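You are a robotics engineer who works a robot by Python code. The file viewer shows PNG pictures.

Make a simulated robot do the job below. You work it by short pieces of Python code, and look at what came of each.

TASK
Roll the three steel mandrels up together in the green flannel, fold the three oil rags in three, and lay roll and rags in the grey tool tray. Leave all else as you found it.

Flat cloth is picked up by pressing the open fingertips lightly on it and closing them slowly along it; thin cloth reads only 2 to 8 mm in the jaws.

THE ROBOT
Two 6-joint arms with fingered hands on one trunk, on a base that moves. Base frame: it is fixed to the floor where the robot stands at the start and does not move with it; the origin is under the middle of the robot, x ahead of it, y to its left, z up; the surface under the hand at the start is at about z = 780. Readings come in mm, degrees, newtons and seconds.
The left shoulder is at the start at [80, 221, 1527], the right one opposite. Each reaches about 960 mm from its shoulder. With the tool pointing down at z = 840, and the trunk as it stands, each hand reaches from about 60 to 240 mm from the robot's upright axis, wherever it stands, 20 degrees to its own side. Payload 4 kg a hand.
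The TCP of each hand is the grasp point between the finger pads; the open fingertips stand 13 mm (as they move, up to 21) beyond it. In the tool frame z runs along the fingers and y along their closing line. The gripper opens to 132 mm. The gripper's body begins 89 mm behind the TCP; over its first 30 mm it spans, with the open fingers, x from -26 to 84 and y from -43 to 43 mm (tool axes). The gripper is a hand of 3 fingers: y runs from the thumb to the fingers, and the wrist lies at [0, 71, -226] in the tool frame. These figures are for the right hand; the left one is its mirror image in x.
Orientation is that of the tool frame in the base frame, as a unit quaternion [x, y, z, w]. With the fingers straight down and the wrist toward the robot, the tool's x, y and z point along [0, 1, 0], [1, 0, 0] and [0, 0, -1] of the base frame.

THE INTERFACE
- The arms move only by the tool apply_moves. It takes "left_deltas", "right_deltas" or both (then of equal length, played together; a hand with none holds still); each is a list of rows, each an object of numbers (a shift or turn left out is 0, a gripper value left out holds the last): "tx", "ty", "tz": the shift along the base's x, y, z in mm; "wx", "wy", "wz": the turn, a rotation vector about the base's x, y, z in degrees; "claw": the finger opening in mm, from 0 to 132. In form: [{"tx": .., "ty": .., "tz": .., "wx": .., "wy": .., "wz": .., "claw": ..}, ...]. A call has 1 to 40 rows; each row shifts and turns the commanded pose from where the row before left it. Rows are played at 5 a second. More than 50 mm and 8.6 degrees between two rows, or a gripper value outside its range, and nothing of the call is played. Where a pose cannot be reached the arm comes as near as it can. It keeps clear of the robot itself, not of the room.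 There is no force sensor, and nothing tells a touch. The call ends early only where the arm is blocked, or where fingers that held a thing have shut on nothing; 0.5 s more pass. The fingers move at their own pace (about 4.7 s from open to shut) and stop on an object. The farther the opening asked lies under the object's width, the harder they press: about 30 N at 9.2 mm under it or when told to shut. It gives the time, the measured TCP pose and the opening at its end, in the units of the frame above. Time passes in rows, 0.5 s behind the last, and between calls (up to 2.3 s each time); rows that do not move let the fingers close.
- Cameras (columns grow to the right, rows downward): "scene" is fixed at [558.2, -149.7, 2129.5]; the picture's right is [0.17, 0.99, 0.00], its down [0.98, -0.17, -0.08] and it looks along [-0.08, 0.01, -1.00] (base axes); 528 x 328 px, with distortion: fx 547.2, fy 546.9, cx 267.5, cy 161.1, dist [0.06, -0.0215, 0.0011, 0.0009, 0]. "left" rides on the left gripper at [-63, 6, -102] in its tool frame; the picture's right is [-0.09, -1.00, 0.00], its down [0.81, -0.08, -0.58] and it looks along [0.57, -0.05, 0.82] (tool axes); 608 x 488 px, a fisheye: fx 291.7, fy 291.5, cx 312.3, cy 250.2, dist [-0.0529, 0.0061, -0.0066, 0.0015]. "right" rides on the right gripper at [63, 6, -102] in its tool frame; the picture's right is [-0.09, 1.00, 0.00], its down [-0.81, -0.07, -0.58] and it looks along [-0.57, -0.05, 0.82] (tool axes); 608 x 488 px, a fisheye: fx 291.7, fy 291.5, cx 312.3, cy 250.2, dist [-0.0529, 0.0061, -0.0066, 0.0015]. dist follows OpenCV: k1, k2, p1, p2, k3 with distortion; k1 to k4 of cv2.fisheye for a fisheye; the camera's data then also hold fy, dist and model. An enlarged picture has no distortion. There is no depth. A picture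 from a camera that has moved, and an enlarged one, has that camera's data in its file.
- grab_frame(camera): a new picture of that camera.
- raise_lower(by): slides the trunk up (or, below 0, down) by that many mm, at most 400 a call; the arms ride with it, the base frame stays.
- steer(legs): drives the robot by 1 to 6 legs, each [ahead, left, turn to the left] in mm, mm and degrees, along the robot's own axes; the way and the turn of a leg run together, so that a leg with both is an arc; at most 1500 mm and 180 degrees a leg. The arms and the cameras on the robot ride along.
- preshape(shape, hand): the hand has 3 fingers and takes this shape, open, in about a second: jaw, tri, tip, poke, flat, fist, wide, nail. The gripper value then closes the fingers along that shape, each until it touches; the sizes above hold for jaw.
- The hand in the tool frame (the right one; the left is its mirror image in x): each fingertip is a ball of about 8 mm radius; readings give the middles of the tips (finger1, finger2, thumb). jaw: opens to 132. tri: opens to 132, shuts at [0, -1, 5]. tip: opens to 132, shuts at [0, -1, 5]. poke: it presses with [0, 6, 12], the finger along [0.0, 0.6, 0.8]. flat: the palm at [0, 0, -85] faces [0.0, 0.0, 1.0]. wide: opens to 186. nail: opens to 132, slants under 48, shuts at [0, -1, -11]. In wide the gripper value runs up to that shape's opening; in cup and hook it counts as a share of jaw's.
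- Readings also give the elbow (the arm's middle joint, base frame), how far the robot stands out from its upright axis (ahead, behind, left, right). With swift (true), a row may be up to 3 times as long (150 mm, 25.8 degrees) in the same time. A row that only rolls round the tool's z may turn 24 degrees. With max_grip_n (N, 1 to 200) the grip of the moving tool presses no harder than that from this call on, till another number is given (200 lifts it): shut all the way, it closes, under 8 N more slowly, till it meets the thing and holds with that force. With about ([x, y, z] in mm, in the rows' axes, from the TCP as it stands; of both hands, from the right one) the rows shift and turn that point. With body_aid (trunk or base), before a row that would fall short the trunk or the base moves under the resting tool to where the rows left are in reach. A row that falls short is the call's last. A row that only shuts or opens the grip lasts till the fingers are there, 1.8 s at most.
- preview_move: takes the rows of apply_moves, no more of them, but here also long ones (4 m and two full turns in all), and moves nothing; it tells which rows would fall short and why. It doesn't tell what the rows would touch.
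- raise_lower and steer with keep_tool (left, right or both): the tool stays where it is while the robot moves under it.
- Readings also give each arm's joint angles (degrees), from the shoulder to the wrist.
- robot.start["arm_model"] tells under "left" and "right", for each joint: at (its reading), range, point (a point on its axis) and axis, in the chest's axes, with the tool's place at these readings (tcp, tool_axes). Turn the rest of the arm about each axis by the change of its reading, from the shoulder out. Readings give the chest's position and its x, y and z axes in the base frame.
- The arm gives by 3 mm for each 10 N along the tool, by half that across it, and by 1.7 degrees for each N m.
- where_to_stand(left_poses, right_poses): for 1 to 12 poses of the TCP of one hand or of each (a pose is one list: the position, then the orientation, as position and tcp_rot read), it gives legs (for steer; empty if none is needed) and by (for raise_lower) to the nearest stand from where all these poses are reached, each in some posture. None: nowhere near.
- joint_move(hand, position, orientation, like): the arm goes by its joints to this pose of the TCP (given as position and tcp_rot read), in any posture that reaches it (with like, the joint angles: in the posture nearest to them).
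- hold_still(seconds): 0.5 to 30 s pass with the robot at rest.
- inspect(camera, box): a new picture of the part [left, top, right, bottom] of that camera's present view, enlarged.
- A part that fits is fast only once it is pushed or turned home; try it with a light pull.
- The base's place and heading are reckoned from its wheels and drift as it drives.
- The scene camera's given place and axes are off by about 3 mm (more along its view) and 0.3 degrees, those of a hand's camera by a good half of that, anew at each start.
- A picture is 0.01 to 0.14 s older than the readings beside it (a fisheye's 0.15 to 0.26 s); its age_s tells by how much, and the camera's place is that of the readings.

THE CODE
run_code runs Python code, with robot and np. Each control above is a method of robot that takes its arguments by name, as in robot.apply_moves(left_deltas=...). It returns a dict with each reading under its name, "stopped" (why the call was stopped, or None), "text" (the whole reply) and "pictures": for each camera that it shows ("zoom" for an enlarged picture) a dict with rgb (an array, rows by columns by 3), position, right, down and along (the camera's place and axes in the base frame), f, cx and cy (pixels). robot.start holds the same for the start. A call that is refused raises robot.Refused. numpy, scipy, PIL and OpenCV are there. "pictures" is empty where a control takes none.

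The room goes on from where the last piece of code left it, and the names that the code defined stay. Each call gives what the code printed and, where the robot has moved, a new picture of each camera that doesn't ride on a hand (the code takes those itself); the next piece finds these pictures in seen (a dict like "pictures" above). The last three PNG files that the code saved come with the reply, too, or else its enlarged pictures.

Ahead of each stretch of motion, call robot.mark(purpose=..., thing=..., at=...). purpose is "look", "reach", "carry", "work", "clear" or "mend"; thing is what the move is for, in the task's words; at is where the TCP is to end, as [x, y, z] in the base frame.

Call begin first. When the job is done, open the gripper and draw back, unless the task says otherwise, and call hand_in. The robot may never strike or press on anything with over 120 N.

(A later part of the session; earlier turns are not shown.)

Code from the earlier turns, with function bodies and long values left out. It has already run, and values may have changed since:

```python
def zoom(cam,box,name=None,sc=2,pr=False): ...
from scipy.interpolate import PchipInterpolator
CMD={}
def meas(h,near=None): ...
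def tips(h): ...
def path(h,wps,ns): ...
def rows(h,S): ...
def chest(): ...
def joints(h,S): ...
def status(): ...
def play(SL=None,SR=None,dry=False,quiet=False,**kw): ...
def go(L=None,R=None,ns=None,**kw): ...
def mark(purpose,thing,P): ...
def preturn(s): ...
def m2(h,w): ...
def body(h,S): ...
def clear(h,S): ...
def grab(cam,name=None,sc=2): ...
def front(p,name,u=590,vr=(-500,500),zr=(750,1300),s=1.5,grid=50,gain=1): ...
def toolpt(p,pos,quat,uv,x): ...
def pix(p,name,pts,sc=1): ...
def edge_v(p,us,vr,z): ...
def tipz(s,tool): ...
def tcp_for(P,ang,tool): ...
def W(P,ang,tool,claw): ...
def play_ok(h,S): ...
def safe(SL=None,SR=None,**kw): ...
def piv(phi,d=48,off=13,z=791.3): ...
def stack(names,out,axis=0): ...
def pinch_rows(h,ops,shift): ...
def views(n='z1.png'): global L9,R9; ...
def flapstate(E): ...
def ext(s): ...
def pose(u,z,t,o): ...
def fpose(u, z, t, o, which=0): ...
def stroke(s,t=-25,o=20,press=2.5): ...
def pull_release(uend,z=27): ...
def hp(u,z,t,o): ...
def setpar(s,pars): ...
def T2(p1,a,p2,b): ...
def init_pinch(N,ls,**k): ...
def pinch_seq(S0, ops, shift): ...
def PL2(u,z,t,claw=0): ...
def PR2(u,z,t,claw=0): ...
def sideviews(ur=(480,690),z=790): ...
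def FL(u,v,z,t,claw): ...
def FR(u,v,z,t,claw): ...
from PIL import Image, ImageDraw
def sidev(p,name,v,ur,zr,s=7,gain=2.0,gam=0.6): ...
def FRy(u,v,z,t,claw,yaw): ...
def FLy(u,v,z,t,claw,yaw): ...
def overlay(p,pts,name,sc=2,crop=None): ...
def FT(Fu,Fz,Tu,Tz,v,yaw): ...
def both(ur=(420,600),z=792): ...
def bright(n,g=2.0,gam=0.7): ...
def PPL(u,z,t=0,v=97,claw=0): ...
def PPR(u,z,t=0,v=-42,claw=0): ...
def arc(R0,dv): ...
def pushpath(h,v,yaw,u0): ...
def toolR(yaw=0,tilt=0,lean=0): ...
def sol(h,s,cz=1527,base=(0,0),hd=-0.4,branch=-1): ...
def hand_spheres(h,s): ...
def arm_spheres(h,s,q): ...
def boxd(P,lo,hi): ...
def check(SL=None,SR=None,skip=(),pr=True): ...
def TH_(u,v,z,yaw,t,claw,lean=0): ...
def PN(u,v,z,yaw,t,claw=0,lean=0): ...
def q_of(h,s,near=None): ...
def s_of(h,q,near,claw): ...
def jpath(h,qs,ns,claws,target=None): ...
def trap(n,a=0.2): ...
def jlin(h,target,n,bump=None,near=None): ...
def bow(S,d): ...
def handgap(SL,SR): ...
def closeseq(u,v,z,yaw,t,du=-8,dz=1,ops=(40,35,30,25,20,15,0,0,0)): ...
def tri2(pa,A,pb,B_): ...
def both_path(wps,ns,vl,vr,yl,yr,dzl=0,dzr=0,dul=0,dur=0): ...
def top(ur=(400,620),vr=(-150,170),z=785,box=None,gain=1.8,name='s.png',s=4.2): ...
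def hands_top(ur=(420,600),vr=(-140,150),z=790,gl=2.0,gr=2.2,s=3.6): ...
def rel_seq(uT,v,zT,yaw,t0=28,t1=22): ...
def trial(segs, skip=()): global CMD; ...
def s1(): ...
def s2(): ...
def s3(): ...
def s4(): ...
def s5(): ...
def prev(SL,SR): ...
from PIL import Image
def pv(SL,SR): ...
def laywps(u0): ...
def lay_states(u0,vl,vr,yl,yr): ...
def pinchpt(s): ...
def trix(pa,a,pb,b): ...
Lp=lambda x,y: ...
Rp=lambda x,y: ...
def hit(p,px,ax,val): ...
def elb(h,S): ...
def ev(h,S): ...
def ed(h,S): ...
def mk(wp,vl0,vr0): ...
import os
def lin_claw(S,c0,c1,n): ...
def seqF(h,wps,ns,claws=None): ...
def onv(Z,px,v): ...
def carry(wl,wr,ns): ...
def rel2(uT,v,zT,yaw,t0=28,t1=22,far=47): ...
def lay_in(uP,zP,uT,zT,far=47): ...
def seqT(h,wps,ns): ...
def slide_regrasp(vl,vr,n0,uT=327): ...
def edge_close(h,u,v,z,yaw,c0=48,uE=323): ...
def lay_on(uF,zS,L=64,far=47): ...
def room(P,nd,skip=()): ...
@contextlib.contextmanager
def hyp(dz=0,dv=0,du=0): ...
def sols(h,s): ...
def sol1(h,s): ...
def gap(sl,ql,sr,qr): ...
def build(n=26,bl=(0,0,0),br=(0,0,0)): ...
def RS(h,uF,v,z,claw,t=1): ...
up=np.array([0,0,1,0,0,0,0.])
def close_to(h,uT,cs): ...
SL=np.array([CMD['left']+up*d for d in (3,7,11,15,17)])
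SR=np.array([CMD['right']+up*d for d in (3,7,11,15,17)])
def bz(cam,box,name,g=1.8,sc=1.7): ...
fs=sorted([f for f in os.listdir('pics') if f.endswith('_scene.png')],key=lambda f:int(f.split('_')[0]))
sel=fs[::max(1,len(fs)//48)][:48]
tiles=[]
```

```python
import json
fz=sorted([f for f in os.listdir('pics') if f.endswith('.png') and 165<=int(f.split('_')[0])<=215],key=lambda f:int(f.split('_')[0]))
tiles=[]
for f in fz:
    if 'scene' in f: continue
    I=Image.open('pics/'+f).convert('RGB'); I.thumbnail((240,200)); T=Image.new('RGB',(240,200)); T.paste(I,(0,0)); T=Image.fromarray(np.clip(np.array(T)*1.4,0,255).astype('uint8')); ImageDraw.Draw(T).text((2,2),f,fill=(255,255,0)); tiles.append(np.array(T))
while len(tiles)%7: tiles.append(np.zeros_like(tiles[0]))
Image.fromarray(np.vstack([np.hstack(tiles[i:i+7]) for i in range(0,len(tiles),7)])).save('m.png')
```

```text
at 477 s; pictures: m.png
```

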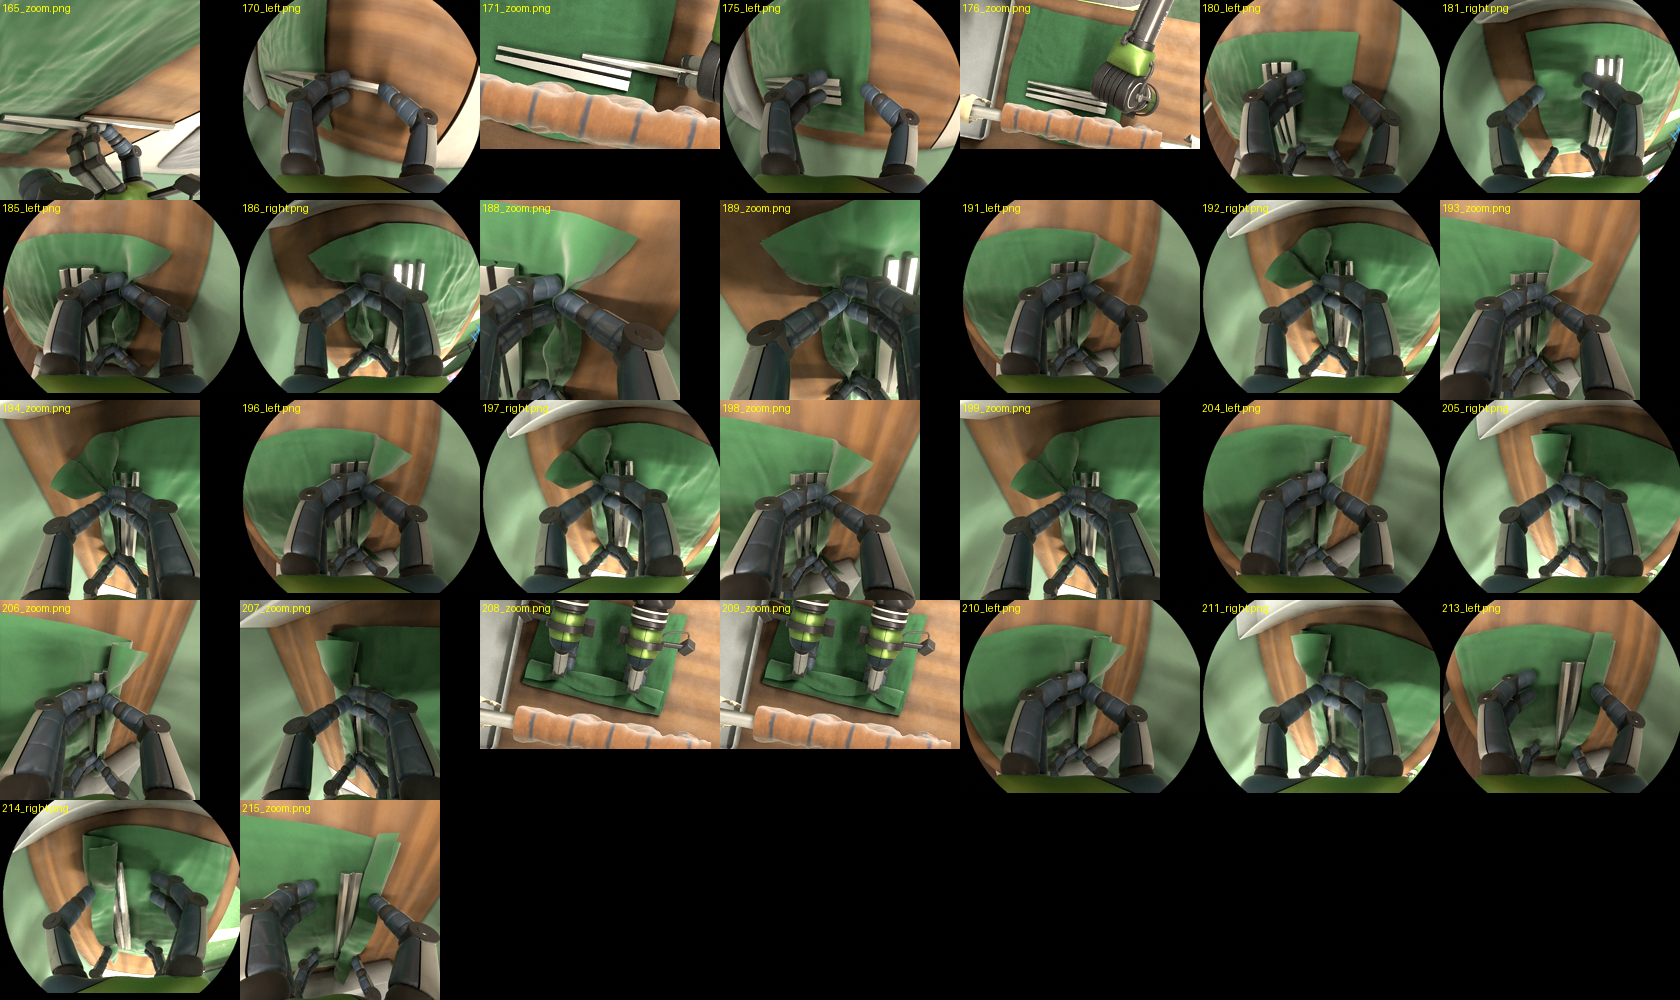

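```python
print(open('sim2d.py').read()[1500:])
for dz in (0,115):
  with hyp(dz,0):
    for u,z,t in ((450,795,0),(360,790,-12),(335,783,-25),(325,783,-38),(322,783,-48),(330,850,-35),(420,880,-20)):
        sl=np.array([u,87,z,-180,t,8,30.]); sr=np.array([u,-39,z,172,t,0,30.])
        ql,ml=sol1('left',sl); qr,mr=sol1('right',sr)
        print(dz,u,z,t,np.round(ql),round(ml),np.round(qr),round(mr),round(gap(sl,ql,sr,qr)),'relb',np.round(arm_spheres('right',sr,qr)[0][-5,:3]))
```

```text
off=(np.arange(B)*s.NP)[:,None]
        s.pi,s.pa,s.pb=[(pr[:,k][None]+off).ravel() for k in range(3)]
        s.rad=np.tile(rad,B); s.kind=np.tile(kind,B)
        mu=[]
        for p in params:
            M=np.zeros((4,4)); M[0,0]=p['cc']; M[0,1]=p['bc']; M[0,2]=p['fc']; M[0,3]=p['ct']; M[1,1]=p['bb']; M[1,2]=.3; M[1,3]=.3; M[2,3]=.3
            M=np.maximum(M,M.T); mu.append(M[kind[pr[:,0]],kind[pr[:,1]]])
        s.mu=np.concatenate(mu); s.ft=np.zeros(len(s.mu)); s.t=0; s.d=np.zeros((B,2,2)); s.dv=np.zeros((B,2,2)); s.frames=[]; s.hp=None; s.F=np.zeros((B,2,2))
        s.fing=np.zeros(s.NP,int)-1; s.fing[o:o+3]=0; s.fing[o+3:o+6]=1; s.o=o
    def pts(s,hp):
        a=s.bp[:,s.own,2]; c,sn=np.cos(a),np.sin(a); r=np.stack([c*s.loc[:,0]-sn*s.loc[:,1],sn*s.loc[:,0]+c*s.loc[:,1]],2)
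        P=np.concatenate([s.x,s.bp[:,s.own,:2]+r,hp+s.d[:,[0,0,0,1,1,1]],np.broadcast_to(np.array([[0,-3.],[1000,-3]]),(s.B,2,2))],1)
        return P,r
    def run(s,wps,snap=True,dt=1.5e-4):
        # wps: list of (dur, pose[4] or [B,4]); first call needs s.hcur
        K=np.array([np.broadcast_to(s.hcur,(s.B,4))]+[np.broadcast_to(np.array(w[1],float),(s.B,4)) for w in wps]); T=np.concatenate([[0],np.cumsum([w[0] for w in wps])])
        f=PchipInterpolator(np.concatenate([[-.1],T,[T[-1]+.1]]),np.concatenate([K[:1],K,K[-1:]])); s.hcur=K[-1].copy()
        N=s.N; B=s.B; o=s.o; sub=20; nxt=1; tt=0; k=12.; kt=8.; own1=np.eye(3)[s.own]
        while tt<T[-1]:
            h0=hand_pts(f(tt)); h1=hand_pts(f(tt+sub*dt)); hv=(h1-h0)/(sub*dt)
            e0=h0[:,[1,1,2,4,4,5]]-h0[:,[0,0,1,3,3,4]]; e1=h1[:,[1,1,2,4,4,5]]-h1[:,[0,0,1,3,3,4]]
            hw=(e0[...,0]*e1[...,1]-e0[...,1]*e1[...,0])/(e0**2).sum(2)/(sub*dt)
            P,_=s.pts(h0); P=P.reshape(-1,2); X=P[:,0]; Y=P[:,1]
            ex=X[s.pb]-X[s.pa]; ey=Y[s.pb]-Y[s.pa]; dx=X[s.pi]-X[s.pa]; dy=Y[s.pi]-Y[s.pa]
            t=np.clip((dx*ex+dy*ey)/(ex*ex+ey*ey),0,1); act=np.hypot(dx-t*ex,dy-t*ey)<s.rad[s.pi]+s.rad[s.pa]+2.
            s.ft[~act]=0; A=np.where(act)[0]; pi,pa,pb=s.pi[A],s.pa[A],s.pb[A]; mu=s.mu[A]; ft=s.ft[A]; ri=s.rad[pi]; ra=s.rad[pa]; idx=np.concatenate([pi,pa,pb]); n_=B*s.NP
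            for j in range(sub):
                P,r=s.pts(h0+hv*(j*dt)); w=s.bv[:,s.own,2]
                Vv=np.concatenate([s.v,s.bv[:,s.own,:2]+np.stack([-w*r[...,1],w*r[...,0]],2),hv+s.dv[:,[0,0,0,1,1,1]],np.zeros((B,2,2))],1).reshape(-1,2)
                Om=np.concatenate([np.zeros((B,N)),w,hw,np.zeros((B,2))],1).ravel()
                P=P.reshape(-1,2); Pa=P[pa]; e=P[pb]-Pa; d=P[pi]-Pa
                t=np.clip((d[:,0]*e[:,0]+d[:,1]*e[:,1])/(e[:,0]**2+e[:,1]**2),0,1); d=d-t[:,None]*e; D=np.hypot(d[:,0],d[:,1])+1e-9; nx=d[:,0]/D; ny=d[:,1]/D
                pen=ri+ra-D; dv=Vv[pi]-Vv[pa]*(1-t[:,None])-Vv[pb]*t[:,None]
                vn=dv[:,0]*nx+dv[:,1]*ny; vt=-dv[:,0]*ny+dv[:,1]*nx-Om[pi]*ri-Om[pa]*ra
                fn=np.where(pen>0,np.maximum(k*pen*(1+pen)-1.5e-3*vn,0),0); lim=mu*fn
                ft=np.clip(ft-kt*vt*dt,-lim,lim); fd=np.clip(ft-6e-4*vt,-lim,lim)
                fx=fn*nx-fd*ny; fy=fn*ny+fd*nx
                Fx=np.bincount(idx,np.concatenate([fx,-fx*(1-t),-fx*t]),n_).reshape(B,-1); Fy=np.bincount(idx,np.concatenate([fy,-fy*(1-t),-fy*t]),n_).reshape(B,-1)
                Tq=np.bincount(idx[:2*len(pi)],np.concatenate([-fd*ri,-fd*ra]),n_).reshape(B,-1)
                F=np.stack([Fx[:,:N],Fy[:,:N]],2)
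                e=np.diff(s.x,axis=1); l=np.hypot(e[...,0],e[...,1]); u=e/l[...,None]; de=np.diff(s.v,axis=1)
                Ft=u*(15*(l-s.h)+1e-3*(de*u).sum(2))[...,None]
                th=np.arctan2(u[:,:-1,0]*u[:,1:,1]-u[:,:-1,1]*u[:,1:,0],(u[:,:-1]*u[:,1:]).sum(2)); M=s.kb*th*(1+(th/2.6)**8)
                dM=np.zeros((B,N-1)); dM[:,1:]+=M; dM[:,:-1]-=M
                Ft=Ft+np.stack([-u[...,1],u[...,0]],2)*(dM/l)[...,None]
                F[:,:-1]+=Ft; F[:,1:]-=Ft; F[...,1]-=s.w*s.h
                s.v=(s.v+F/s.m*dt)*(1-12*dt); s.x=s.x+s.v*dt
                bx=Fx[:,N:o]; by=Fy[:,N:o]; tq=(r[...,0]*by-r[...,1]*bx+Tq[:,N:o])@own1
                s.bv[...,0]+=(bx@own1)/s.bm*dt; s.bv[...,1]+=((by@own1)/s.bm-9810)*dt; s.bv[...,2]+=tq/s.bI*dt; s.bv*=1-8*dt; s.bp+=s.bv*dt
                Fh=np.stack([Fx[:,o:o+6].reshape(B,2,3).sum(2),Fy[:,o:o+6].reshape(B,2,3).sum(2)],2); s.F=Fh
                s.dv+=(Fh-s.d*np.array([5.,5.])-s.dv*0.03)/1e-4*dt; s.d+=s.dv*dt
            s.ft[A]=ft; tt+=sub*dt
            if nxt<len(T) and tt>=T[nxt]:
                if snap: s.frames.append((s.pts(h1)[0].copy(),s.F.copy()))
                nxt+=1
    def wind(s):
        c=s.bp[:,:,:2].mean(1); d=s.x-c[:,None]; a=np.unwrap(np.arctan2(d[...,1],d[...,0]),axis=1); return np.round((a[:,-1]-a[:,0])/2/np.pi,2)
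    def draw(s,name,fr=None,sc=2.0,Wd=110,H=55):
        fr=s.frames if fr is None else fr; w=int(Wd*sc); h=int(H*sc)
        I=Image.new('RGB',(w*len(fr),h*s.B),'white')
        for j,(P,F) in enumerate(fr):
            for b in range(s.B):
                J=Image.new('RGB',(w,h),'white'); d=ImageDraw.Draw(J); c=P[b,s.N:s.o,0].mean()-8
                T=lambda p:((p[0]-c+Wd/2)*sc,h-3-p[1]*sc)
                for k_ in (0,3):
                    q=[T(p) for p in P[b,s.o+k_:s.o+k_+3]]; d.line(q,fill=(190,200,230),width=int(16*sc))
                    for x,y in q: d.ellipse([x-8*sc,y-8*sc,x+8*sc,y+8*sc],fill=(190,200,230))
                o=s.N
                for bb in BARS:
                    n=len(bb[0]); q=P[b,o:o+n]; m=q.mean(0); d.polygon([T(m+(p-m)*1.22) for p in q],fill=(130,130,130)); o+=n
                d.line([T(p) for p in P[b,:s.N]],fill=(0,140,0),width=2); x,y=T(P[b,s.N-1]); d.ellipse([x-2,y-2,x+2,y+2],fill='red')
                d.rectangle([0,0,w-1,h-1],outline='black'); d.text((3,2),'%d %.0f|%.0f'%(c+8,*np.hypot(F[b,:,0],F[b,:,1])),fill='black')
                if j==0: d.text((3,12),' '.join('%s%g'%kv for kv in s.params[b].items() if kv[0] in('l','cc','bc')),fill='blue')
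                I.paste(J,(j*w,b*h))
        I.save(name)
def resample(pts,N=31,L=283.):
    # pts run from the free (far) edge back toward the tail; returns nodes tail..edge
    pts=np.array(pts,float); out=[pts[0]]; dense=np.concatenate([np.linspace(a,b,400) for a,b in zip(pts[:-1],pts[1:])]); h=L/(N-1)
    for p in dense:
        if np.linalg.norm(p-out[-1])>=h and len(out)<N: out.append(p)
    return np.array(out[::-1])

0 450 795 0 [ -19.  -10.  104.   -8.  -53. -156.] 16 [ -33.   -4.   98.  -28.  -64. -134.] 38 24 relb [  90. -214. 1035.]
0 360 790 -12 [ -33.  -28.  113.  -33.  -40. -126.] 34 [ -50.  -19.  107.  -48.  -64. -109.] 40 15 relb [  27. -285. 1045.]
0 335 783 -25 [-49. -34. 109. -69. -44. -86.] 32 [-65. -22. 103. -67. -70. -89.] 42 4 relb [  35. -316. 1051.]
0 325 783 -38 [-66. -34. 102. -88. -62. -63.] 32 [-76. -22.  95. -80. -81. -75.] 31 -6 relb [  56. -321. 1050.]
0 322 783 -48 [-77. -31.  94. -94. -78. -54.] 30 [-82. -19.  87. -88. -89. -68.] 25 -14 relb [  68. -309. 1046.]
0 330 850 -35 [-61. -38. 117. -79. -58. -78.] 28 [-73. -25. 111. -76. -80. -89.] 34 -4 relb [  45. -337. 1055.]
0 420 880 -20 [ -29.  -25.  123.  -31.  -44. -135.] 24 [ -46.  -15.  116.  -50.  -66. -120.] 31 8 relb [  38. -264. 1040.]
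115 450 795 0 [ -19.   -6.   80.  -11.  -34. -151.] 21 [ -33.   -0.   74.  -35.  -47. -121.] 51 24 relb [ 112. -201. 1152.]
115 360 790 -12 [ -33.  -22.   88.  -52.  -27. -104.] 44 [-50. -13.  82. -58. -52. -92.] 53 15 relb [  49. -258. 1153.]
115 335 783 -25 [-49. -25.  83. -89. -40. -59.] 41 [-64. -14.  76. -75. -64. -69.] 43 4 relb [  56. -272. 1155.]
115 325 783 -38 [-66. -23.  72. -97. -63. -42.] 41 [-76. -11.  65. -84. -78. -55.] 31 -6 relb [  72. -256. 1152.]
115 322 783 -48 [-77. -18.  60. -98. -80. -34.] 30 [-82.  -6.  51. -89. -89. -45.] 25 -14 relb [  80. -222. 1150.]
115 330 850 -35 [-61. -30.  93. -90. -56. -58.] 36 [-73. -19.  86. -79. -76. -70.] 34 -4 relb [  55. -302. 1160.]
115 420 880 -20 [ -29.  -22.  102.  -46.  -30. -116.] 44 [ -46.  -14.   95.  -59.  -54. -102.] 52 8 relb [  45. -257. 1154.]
at 477 s; pictures: none, as the robot has not moved
```

```python
src=open('sim2d.py').read(); print(src[src.find('class Sim'):src.find('off=(np.arange')])
```

```text
class Sim:
    def __init__(s,params,cloth,bars,N=31,L=283.):
        s.B=B=len(params); s.N=N; s.h=L/(N-1); s.params=params
        s.x=np.array([cloth if np.ndim(cloth)==2 else cloth[b] for b in range(B)],float); s.v=np.zeros_like(s.x)
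        s.bp=np.array([bars if np.ndim(bars)==2 else bars[b] for b in range(B)],float); s.bv=np.zeros_like(s.bp)
        s.w=0.147/L; s.kb=np.array([s.w*p['l']**3/s.h for p in params])[:,None]
        s.m=2e-6; s.bm=np.array([b[1] for b in BARS])/9810; s.bI=s.bm*(6.6**2)*0.6
        s.loc=np.concatenate([b[0] for b in BARS]); s.own=np.concatenate([[i]*len(b[0]) for i,b in enumerate(BARS)])
        nb=len(s.loc); s.NP=N+nb+6+2
        kind=np.array([0]*N+[1]*nb+[2]*6+[3]*2); body=np.concatenate([np.full(N,-1),s.own,[3,3,3,4,4,4],[5,5]])
        rad=np.concatenate([np.full(N,.75),np.full(nb,RC),[8,9,10,8.3,9.5,10],[3,3]])
        seg=[(i,i+1) for i in range(N-1)]; o=N
        for b in BARS:
            n=len(b[0]); seg+=[(o+i,o+(i+1)%n) for i in range(n)]; o+=n
        seg+=[(o,o+1),(o+1,o+2),(o+3,o+4),(o+4,o+5),(o+6,o+7)]
        pr=[]
        for i in range(s.NP-2):
            for (a,b) in seg:
                if kind[i]==0 and kind[a]==0:
                    if a-1<=i<=b+1: continue
                elif body[i]==body[a]: continue
                if kind[i]==2 and kind[a]==2: continue
                pr.append((i,a,b))
        pr=np.array(pr);
at 477 s; pictures: none, as the robot has not moved
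```

```python
s2=src.replace('s.NP=N+nb+6+2','s.NP=N+nb+6+3').replace('[3]*2)','[3]*3)').replace('[5,5]])','[5,5,5]])').replace('[8,9,10,8.3,9.5,10],[3,3]','[8,9.5,11,9.5,10,12],[3,3,3]').replace('(o+6,o+7)]','(o+6,o+7),(o+7,o+8)]').replace('for i in range(s.NP-2):','for i in range(s.NP-1):')
s2=s2.replace('np.array([[0,-3.],[1000,-3]]),(s.B,2,2)','np.array([[328,-60.],[328,-3.],[1000,-3]]),(s.B,3,2)').replace('np.zeros((B,2,2))],1).reshape','np.zeros((B,3,2))],1).reshape').replace('hw,np.zeros((B,2))]','hw,np.zeros((B,3))]')
s2=s2.replace('c=P[b,s.N:s.o,0].mean()-8','c=P[b,s.N:s.o,0].mean(); cy=max(-25,P[b,s.N:s.o,1].mean()-32)').replace('h-3-p[1]*sc)','h-3-(p[1]-cy)*sc); d.rectangle([*T((325,0)),*T((1000,-90))],fill=(210,170,130))').replace('c+8,','c,')
s2=s2.replace('BARS=[(poly(4,12.6,RC),1.75),(poly(6,13.5,RC),1.75),(poly(8,13.2,RC),1.6)]','BARS=[(poly(8,12.2,RC),1.6),(poly(6,12.5,RC),1.75),(poly(4,11.6,RC),1.75)]')
open('sim2e.py','w').write(s2)
import importlib,sim2e,time; importlib.reload(sim2e)
def spiral(c):
    P=[(c+41,4),(c+33,14),(c+22,19),(c-20,19),(c-28,16),(c-31,10),(c-28,3),(c-22,.8),(c+24,.8),(c+30,4),(c+31,9),(c+28,14),(c+20,17),(c-17,17),(c-23,14.5),(c-25,9),(c-23,4),(c-18,2.4),(c+26,2.4),(c+28,5)]
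    P=np.array(P,float); d=np.r_[0,np.cumsum(np.linalg.norm(np.diff(P,axis=0),axis=1))]
    return P,d[-1]
P_,L_=spiral(0); print(L_)
def ftp(uF,zF,uT,zT):
    d=np.hypot(uT-uF,zT-zF); t=-np.degrees(np.arctan2(zT-zF,uT-uF))+np.degrees(1/d)
    return [(uF+uT)/2,(zF+zT)/2-.5,t,d-16.]
def mk(params,c=400):
    P,L=spiral(c); cl=sim2e.resample(P[::-1],L=L-8) 
    S=sim2e.Sim(params,cl,[[c-14,9.4,0],[c,9.5,0],[c+14,9.1,0]],L=L-8); return S
print(len(sim2e.resample(P_[::-1],L=L_-8)))
```

```text
275.68938906459323
30
at 477 s; pictures: none, as the robot has not moved
```

```python
def mk(params,c=400):
    P,L=spiral(c); cl=sim2e.resample(P,L=L-14)[::-1][::-1]
    return sim2e.Sim(params,cl,[[c-14,9.4,0],[c,9.5,0],[c+14,9.1,0]],L=L-14)
base=[dict(l=22,cc=.5,bc=.25,fc=.9,ct=.35,bb=.15),dict(l=30,cc=.7,bc=.45,fc=1.2,ct=.45,bb=.3),dict(l=18,cc=.4,bc=.15,fc=.7,ct=.3,bb=.1)]
params=base*2
S=mk(params,395); zT=10.3
def two(a,b): return np.array([a]*3+[b]*3)
S.hcur=np.array(ftp(350,12,452,zT))
t0=time.time()
S.run([(.25,ftp(345,9,440,zT)),(.5,ftp(316,9,400,zT)),
 (.3,two(ftp(315,-9,390,zT),ftp(315,-19,390,zT))),(.4,two(ftp(315,-9,365,zT),ftp(315,-19,365,zT))),(.35,two(ftp(315,-9,348,zT),ftp(315,-15,348,zT))),
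 (.35,two(ftp(315,-6,335,zT),ftp(315,-6,335,zT))),(.3,ftp(314,-1,328,zT+1)),(.5,[330,50,-35,0]),(.6,[400,50,-12,0])])
print(time.time()-t0,S.wind()); S.draw('m.png',sc=1.7,Wd=105,H=80)
```

```text
7.608196020126343 [-1.99 -1.84 -1.99 -1.99 -1.44 -2.  ]
at 477 s; pictures: m.png
```

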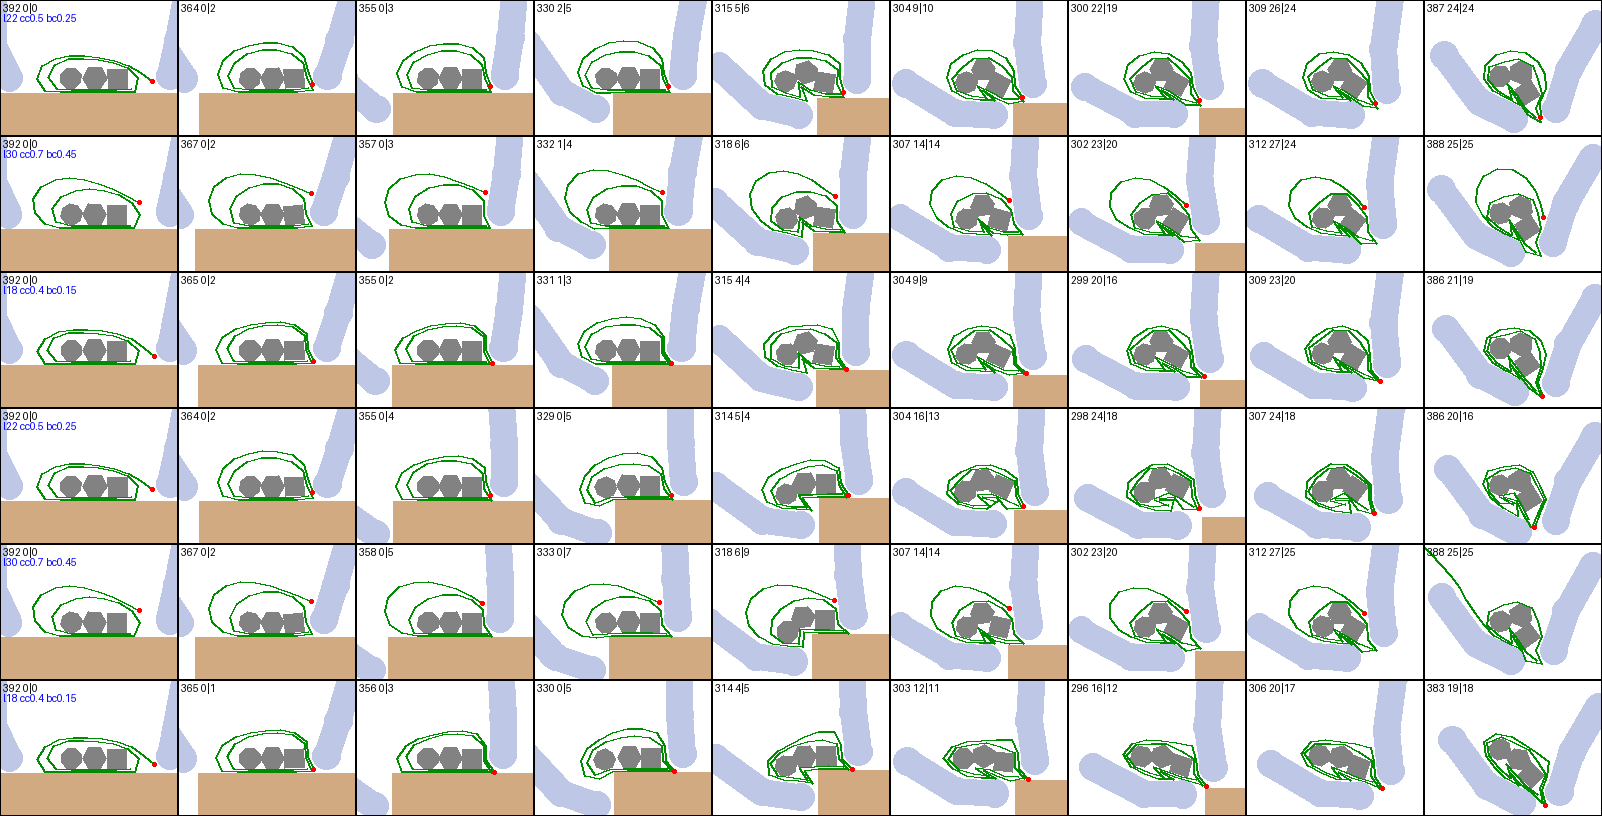

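```python
base=[dict(l=22,cc=.5,bc=.25,fc=.9,ct=.35,bb=.15),dict(l=25,cc=.7,bc=.45,fc=1.2,ct=.45,bb=.3),dict(l=18,cc=.4,bc=.15,fc=.7,ct=.3,bb=.1)]
S=mk(base*2,395); S.hcur=np.array(ftp(350,12,452,zT))
S.run([(.25,ftp(345,9,440,zT)),(.5,ftp(316,9,400,zT)),(.3,ftp(315,-11,390,zT)),(.4,ftp(315,-11,365,zT)),(.35,ftp(315,-10,348,zT))],snap=False)
S.run([(.35,ftp(315,-6,335,zT)),(.3,ftp(314,2,333,zT+5)),(.5,[330,50,-33,6]),(.6,two([500,50,-12,6],[500,50,-3,6]))])
def fp(uF,t,c,zF=8.5):
    tt=np.radians(t); y=c/2+8; return [uF+y*np.cos(tt),zF-y*np.sin(tt),t,c]
S.run([(.4,two(fp(490,-12,6),fp(490,-3,6))),(.5,two(fp(480,-10,20),fp(482,-3,20))),(.5,two(fp(468,-8,36),fp(472,-3,36))),(.6,two(fp(458,-6,54),fp(463,-3,54))),(.6,two(fp(457,-6,56,60),fp(462,-3,56,60))),(.4,two(fp(457,-6,56,90),fp(462,-3,56,90)))])
print(S.wind(),np.round(S.bp[:,:,0]),np.round(S.x[:,:,0].min(1)),np.round(S.x[:,:,0].max(1))); S.draw('m.png',sc=1.6,Wd=105,H=80)
```

```text
[-1.71 -1.7  -1.71 -1.59 -1.88 -1.81] [[486. 514. 500.]
 [487. 499. 502.]
 [486. 515. 502.]
 [497. 522. 509.]
 [477. 492. 506.]
 [488. 513. 503.]] [457. 445. 456. 461. 452. 458.] [538. 515. 538. 543. 516. 527.]
at 477 s; pictures: m.png
```

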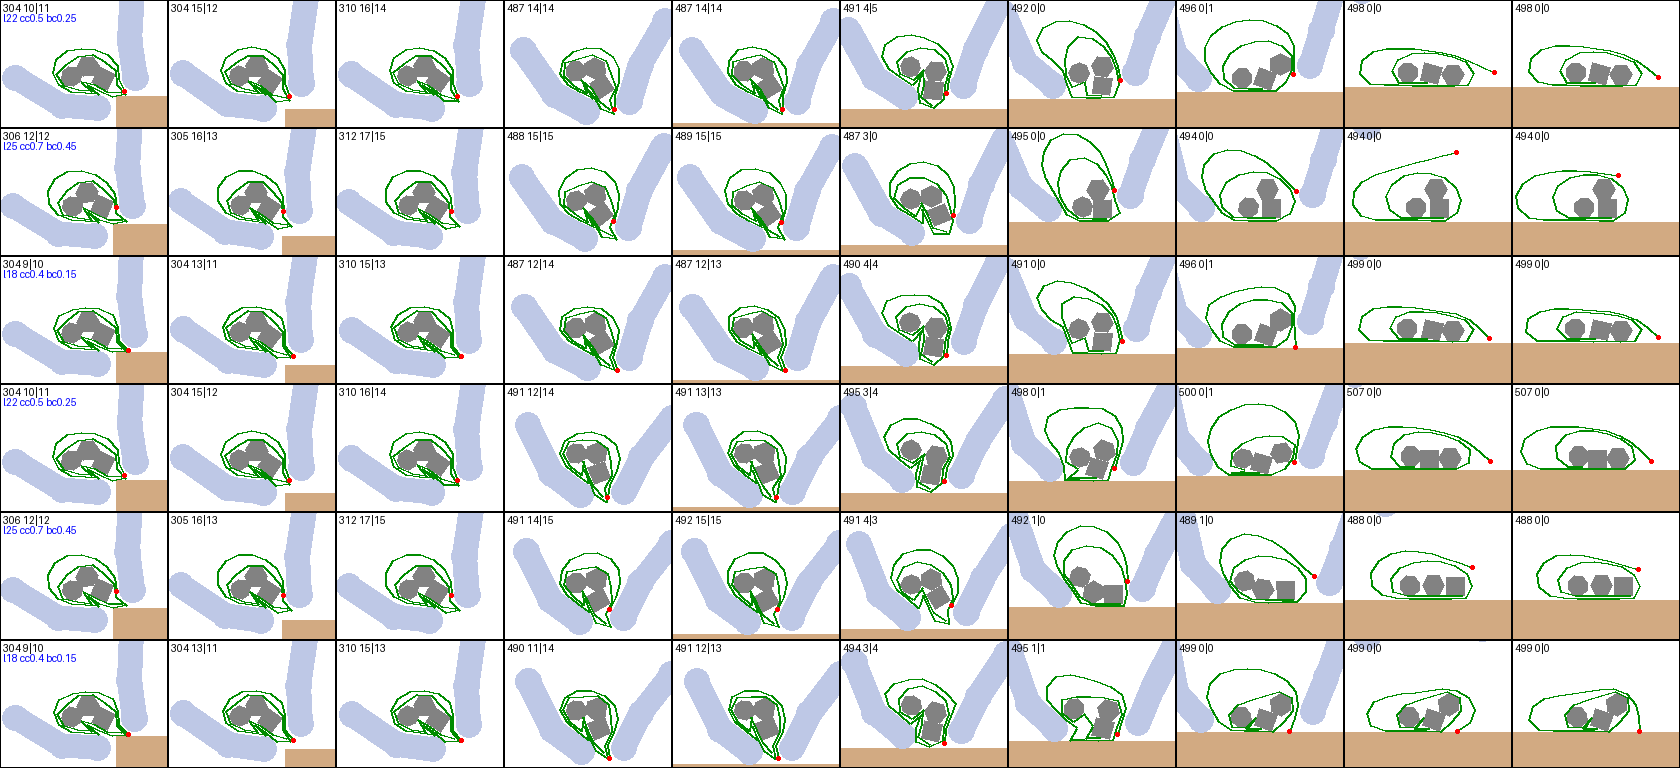

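```python
def FT2(Fu,Fz,Tu,Tz,v,yaw,lean):
    d=np.hypot(Tu-Fu,Tz-Fz); t=-np.degrees(np.arctan2(Tz-Fz,Tu-Fu))+np.degrees(1/d); claw=d/abs(np.cos(np.radians(yaw)))**(np.cos(np.radians(t))**2)-16.5
    return W((Fu,v,Fz),(yaw,t,lean),(0,claw/2+8,5),claw)
res=[]
for vL,vR in ((90,-40),(90,-50),(92,-56)):
  for ll,lr in ((8,0),(8,-4),(10,0),(12,0),(10,-4)):
    for yl_,yr_ in ((-180,170),(-180,168),(-185,168),(-180,172),(-186,172)):
        ms=[];gs=[]
        poses=[(0,FT2(570,790,650,791,vL,yl_,ll),FT2(570,790,650,791,vR,yr_,lr)),(0,FT2(314,770,348,791,vL,yl_,ll),FT2(314,770,348,791,vR,yr_,lr)),(0,FT2(314,774,335,791,vL,yl_,ll),FT2(314,774,335,791,vR,yr_,lr))]
        for z in (880,797):
            poses.append((-115,np.array([603,vL-300,z,yl_,-10,ll,10.]),np.array([603,vR-300,z,yr_,-10,lr,10.])))
        for d,sl,sr in poses:
            with hyp(0,d):
                ql,ml=sol1('left',sl); qr,mr=sol1('right',sr); ms+=[ml,mr]
                gs.append(gap(sl,ql,sr,qr) if ql is not None and qr is not None else -99)
        res.append((min(min(ms),min(gs)),vL,vR,ll,lr,yl_,yr_,np.round(ms).astype(int).tolist(),np.round(gs).astype(int).tolist()))
res.sort(reverse=True)
for x in res[:14]: print(x)
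```

```text
(6.476113825605751, 92, -56, 8, 0, -180, 168, [8, 32, 31, 38, 31, 31, 37, 6, 46, 11], [50, 15, 7, 31, 31])
(6.450338981381094, 90, -50, 10, -4, -180, 168, [7, 32, 30, 38, 30, 32, 37, 6, 46, 9], [66, 25, 14, 44, 44])
(6.450338981381094, 90, -50, 8, -4, -180, 168, [8, 32, 31, 38, 31, 32, 37, 6, 46, 9], [58, 19, 9, 37, 37])
(6.38503870827185, 92, -56, 10, 0, -180, 168, [6, 32, 30, 38, 30, 31, 37, 6, 46, 11], [58, 21, 12, 38, 38])
(5.469155861849799, 92, -56, 10, -4, -180, 168, [6, 31, 30, 39, 30, 32, 37, 5, 46, 8], [74, 33, 22, 52, 52])
(5.469155861849799, 92, -56, 8, -4, -180, 168, [8, 31, 31, 39, 31, 32, 37, 5, 46, 8], [66, 27, 17, 45, 45])
(5.395172609778342, 90, -50, 12, 0, -180, 168, [5, 33, 30, 37, 30, 31, 37, 7, 45, 12], [58, 19, 9, 37, 37])
(np.float64(5.224676101678), 90, -40, 12, 0, -180, 170, [5, 32, 30, 37, 30, 31, 37, 6, 45, 10], [49, 14, 5, 31, 31])
(5.0967040514240125, 90, -40, 10, -4, -180, 170, [7, 31, 30, 38, 30, 31, 37, 5, 46, 7], [56, 20, 10, 38, 38])
(5.0967040514240125, 90, -40, 8, -4, -180, 170, [8, 31, 31, 38, 31, 31, 37, 5, 46, 7], [49, 14, 5, 31, 31])
(5.072816056523152, 92, -56, 12, 0, -180, 168, [5, 32, 29, 38, 30, 31, 37, 6, 45, 11], [66, 27, 17, 45, 45])
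(4.516047656656269, 90, -50, 12, 0, -180, 170, [5, 31, 30, 38, 30, 32, 37, 5, 45, 8], [59, 24, 15, 41, 41])
(4.516047656656269, 90, -50, 10, 0, -180, 170, [7, 31, 30, 38, 30, 32, 37, 5, 46, 8], [51, 18, 10, 34, 34])
(4.516047656656269, 90, -50, 8, 0, -180, 170, [8, 31, 31, 38, 31, 32, 37, 5, 46, 8], [43, 12, 5, 26, 26])
at 477 s; pictures: none, as the robot has not moved
```

```python
HP={'left':(89,-180,9),'right':(-48,174,-3)}; DZ={'left':1.5,'right':2.3}
def SC(h,Fu,Fz,Tu,Tz):
    v,y,l=HP[h]; return FT2(Fu,Fz+DZ[h],Tu,Tz+DZ[h],v,y,l)
keys=[(568,792,652,791.5),(562,792,636,791.5),(440,792,514,791.5),(330,792,404,791.5),(314,789,392,791.5),(313,770,386,791.5),(314,769,365,791.5),(314,770,348,791.5),(314,774,335,791.5),(313,782,332,796),(330,850,349,863),(420,880,441,886)]
A=np.array([SC('left',*k) for k in keys]); Bq=np.array([SC('right',*k) for k in keys])
print(np.round(A)); check(A,Bq); print(handgap(A,Bq)); print(pv(A,Bq))
for a,b in zip(joints('left',A),joints('right',Bq)): print(np.round(a[0]),np.round(b[0]))
```

```text
[[ 610.   90.  798. -180.    1.    9.   68.]
 [ 599.   90.  798. -180.    1.    9.   58.]
 [ 477.   90.  798. -180.    1.    9.   58.]
 [ 367.   90.  798. -180.    1.    9.   58.]
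 [ 353.   90.  796. -180.   -1.    9.   62.]
 [ 348.   91.  786. -180.  -16.    9.   60.]
 [ 338.   91.  786. -180.  -23.    9.   39.]
 [ 328.   91.  786. -180.  -31.    9.   24.]
 [ 322.   91.  788. -180.  -38.    9.   11.]
 [ 320.   91.  794. -180.  -34.    9.    7.]
 [ 337.   91.  862. -180.  -32.    9.    7.]
 [ 429.   90.  889. -180.  -13.    9.    5.]]
left end q [-23, -20, 124, -17, -52, -148]
right end q [-37, -14, 119, -36, -65, -132]
left {'tips': (-20, 6), 'wall': (18, 0), 'margin': (7, 0), '|q5|': (37, 5), '-dq': (-62, 11), 'minu': (65, 8)}
right {'tips': (-18, 6), 'wall': (19, 0), 'rwall': (41, 10), 'trayN': (42, 5), 'trayL': (42, 5), 'margin': (24, 0), '|q5|': (54, 0), '-dq': (-41, 11), 'minu': (65, 8)}
hands (24, 8)
[56, 55, 55, 55, 55, 48, 40, 32, 24, 27, 29, 45]
OK
[ -12.   14.   76.   -1.  -50. -165.] [ -19.   17.   72.  -17.  -54. -148.]
[ -12.   13.   78.   -1.  -51. -165.] [ -20.   16.   75.  -17.  -55. -148.]
[ -16.   -6.  100.   -4.  -55. -159.] [ -26.   -2.   97.  -20.  -61. -142.]
[ -23.  -22.  113.  -10.  -53. -150.] [ -37.  -17.  110.  -26.  -64. -131.]
[ -26.  -25.  115.  -14.  -50. -146.] [ -40.  -19.  111.  -30.  -63. -126.]
[ -35.  -31.  113.  -43.  -37. -115.] [ -51.  -24.  109.  -53.  -58. -103.]
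[-44. -34. 111. -64. -39. -92.] [-59. -26. 107. -64. -63. -91.]
[-56. -35. 107. -80. -50. -72.] [-68. -26. 103. -74. -70. -79.]
[-66. -35. 103. -88. -62. -62.] [-75. -25.  99. -81. -78. -72.]
[-63. -36. 107. -83. -57. -68.] [-73. -26. 103. -77. -75. -77.]
[-54. -39. 121. -73. -51. -86.] [-67. -28. 117. -72. -72. -91.]
[ -23.  -20.  124.  -17.  -52. -148.] [ -37.  -14.  119.  -36.  -65. -132.]
at 477 s; pictures: scene
```

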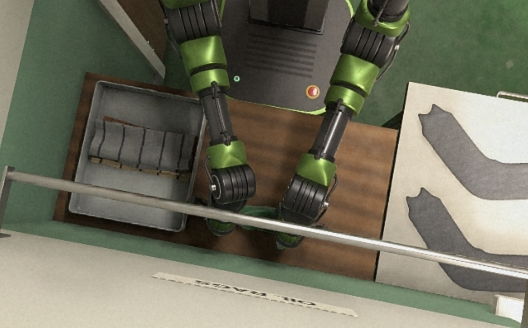

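```python
def FS(h,uF,v,zF,t,c,yaw,lean):
    return W((uF,v,zF),(yaw,t,lean),(0,c/2+8,5),c)
out=[]
for h,v,yaw,lean,z in (('left',87,-180,8,811),('right',-37,168,0,811.5)):
    S=[]
    for uF,t,cm,cc in ((596,0,8,0),(601,-2,8,0),(604,-4,12,14),(604,-6,18,20),(604,-8,24,26),(604,-10,30,32),(604,-10,32,32)):
        s=FS(h,uF,v,z,t,cm,yaw,lean); s[6]=cc; S.append(s)
    out.append(np.array(S))
SL,SR=out
o=check(SL,SR); assert pv(SL,SR)=='OK' and min(o['left wall'][0],o['right wall'][0])>8
mark('mend','flannel roll with the mandrels',SL[-1])
r=safe(SL,SR)
views()
```

```text
left end q [-13, 10, 82, -8, -43, -160]
right end q [-25, 16, 75, -35, -53, -132]
left {'tips': (21, 5), 'wall': (17, 6), 'margin': (8, 0), '|q5|': (43, 6), '-dq': (-2, 5), 'minu': (455, 5)}
right {'tips': (23, 0), 'wall': (18, 6), 'margin': (34, 0), '|q5|': (53, 6), '-dq': (-2, 5), 'minu': (457, 5)}
hands (12, 5)
left cmd [626.8, 88.3, 820.0, -180.0, -10.0, 8.0, 32.0] 
    meas [627.5, 88.5, 818.1, -180.1, -9.9, 8.1, 31.3] q [-13.1, 10.3, 0.0, 82.2, -7.2, -42.4, -160.0] 
    tips [[604.3, 98.9, 806.4], [603.9, 75.3, 810.4], [653.2, 88.6, 817.9]]
right cmd [626.3, -41.7, 820.6, 168.0, -10.0, 0.0, 32.0] 
    meas [625.3, -42.1, 817.3, 168.1, -10.0, -0.1, 32.7] q [-24.8, 15.6, 0.0, 75.2, -35.1, -52.5, -131.4] 
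    tips [[600.5, -49.3, 808.3], [605.5, -25.9, 809.0], [649.9, -48.3, 817.3]]
t 478.9 chest [3.6, -1.0, 1412.2] base [-2.6, -0.8, -20.8] stopped None
at 479 s; pictures: scene, z1.png, z2.png
```

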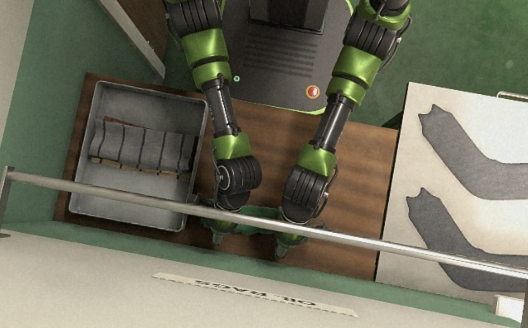

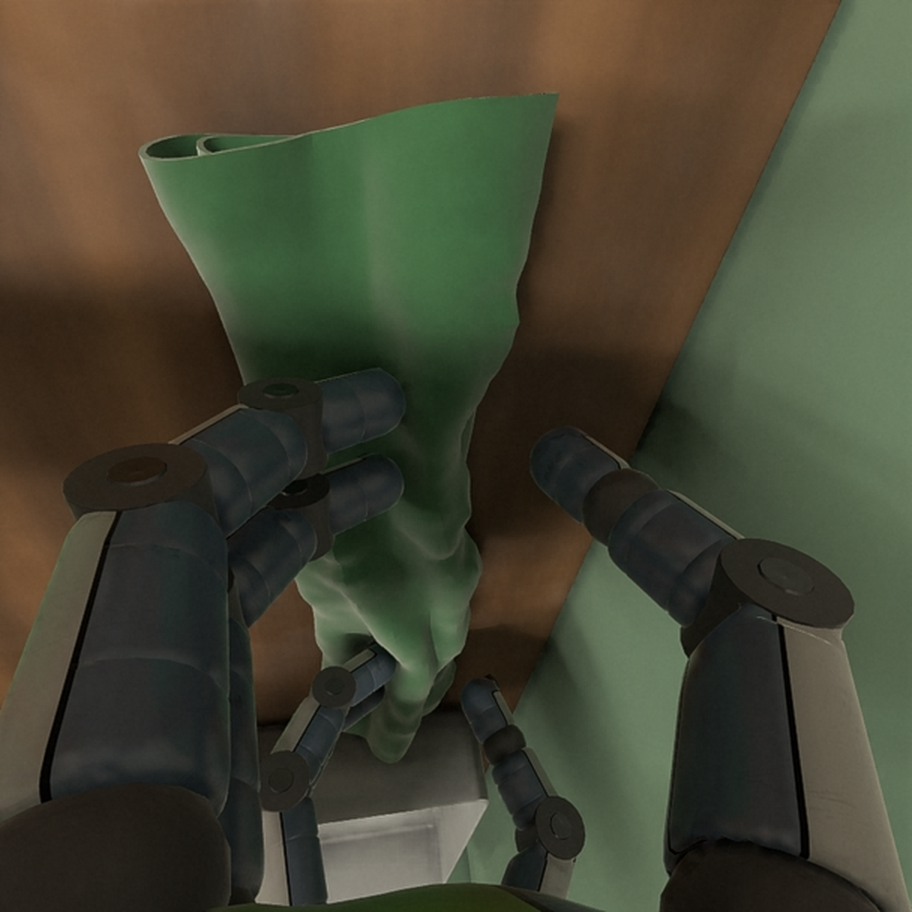

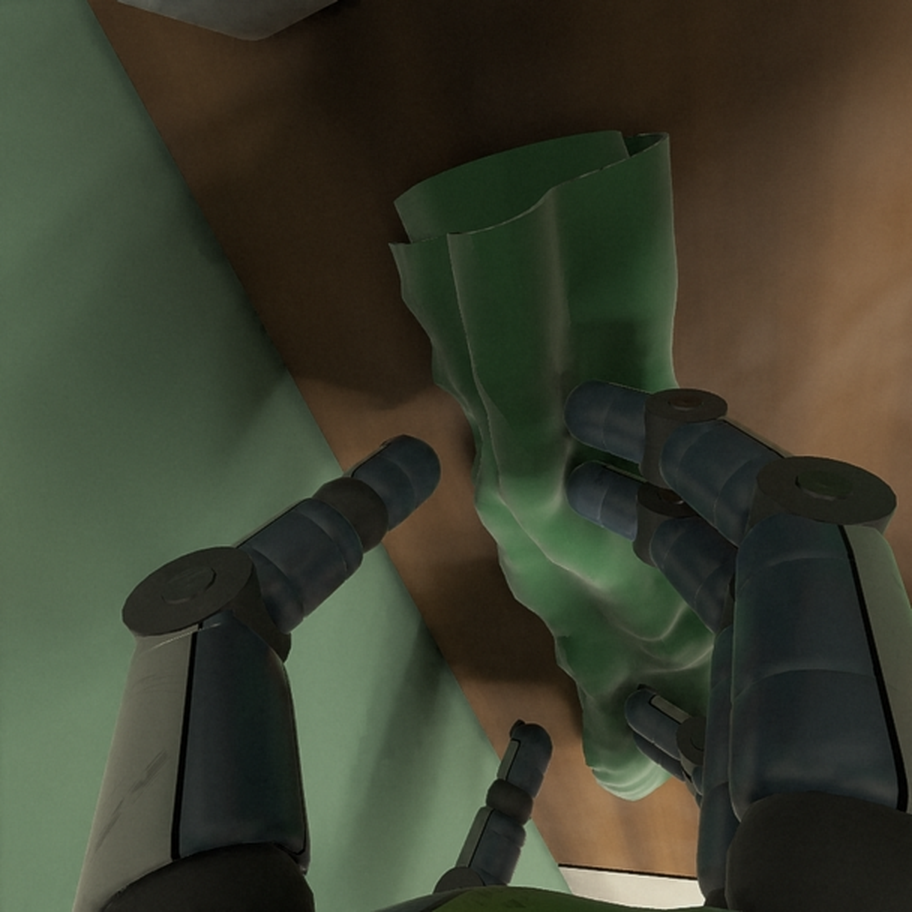

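```python
def seqFT(h,wps,ns,cur=None):
    # wps rows: (Fu,Fz,Tu,Tz) of ball centres as they should truly stand
    s=CMD[h]; Rm=toolR(*s[3:6]); f=s[:3]+Rm@np.array((0,s[6]/2+8,5)); th=s[:3]+Rm@np.array((0,-s[6]/2-8.5,4))
    v,y,l=HP[h]
    K=np.array([[f[0],f[2]-DZ[h],th[0],th[2]-DZ[h],f[1],s[3],s[5]]]+[list(w)+[v,y,l] for w in wps],float); t=np.concatenate([[0],np.cumsum(ns)]).astype(float)
    te=np.concatenate([[-1],t,[t[-1]+1]]); Ke=np.vstack([K[0],K,K[-1]])
    X=PchipInterpolator(te,Ke)(np.arange(1,int(t[-1])+1))
    return np.array([FT2(x[0],x[1]+DZ[h],x[2],x[3]+DZ[h],x[4],x[5],x[6]) for x in X])
ns=[2,5,3,2,8]
SL=seqFT('left',[(600,820,654,826),(567,812,654,813),(567,792,653,791),(556,792,634,791),(440,792,514,791)],ns)
SR=seqFT('right',[(600,820,652,826),(566,812,652,813),(566,791,651,791),(554,791,630,791),(436,791,508,791)],ns)
print(np.round(SL[:,6]),np.round(SR[:,6])); o=check(SL,SR); print(pv(SL,SR))
assert pv(SL,SR)=='OK' and min(o['left wall'][0],o['right wall'][0])>8 and o['hands'][0]>5
mark('work','slide flannel roll to the bench edge',SL[-1])
r=safe(SL,SR)
views()
Zs=top((380,620),(-140,200),z=790,gain=1.8,s=3.5)
```

```text
[34. 38. 43. 51. 60. 68. 71. 70. 70. 70. 66. 62. 58. 57. 56. 56. 56. 57.
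 57. 58.] [33. 36. 41. 50. 59. 67. 70. 70. 70. 69. 65. 60. 57. 55. 54. 54. 54. 55.
 56. 56.]
left end q [-16, -6, 100, -4, -55, -160]
right end q [-27, -3, 97, -21, -60, -141]
left {'tips': (3, 19), 'wall': (12, 1), 'margin': (7, 6), '|q5|': (46, 0), '-dq': (-4, 14), 'minu': (350, 19)}
right {'tips': (3, 9), 'wall': (14, 1), 'trayL': (44, 9), 'margin': (23, 6), '|q5|': (52, 0), '-dq': (-7, 1), 'minu': (341, 19)}
hands (33, 0)
OK
left cmd [476.9, 89.6, 797.5, -180.0, 1.5, 9.0, 57.5] 
    meas [477.9, 89.7, 796.4, -180.0, 1.6, 9.4, 60.5] q [-15.8, -5.6, 0.0, 99.7, -3.4, -54.8, -159.8] 
    tips [[440.4, 100.2, 790.3], [441.0, 76.8, 794.8], [518.2, 89.0, 789.9]]
right cmd [471.8, -52.0, 797.8, 174.0, 0.8, -3.0, 55.9] 
    meas [470.7, -52.6, 795.2, 174.3, 0.4, -2.7, 55.1] q [-27.3, -3.4, 0.0, 97.4, -21.4, -59.9, -141.0] 
    tips [[434.8, -61.1, 790.3], [436.8, -36.6, 790.9], [507.3, -56.6, 790.6]]
t 483.3 chest [2.3, -0.8, 1412.3] base [-2.6, -0.8, -20.8] stopped None
at 483 s; pictures: scene, z1.png, z2.png, s.png
```

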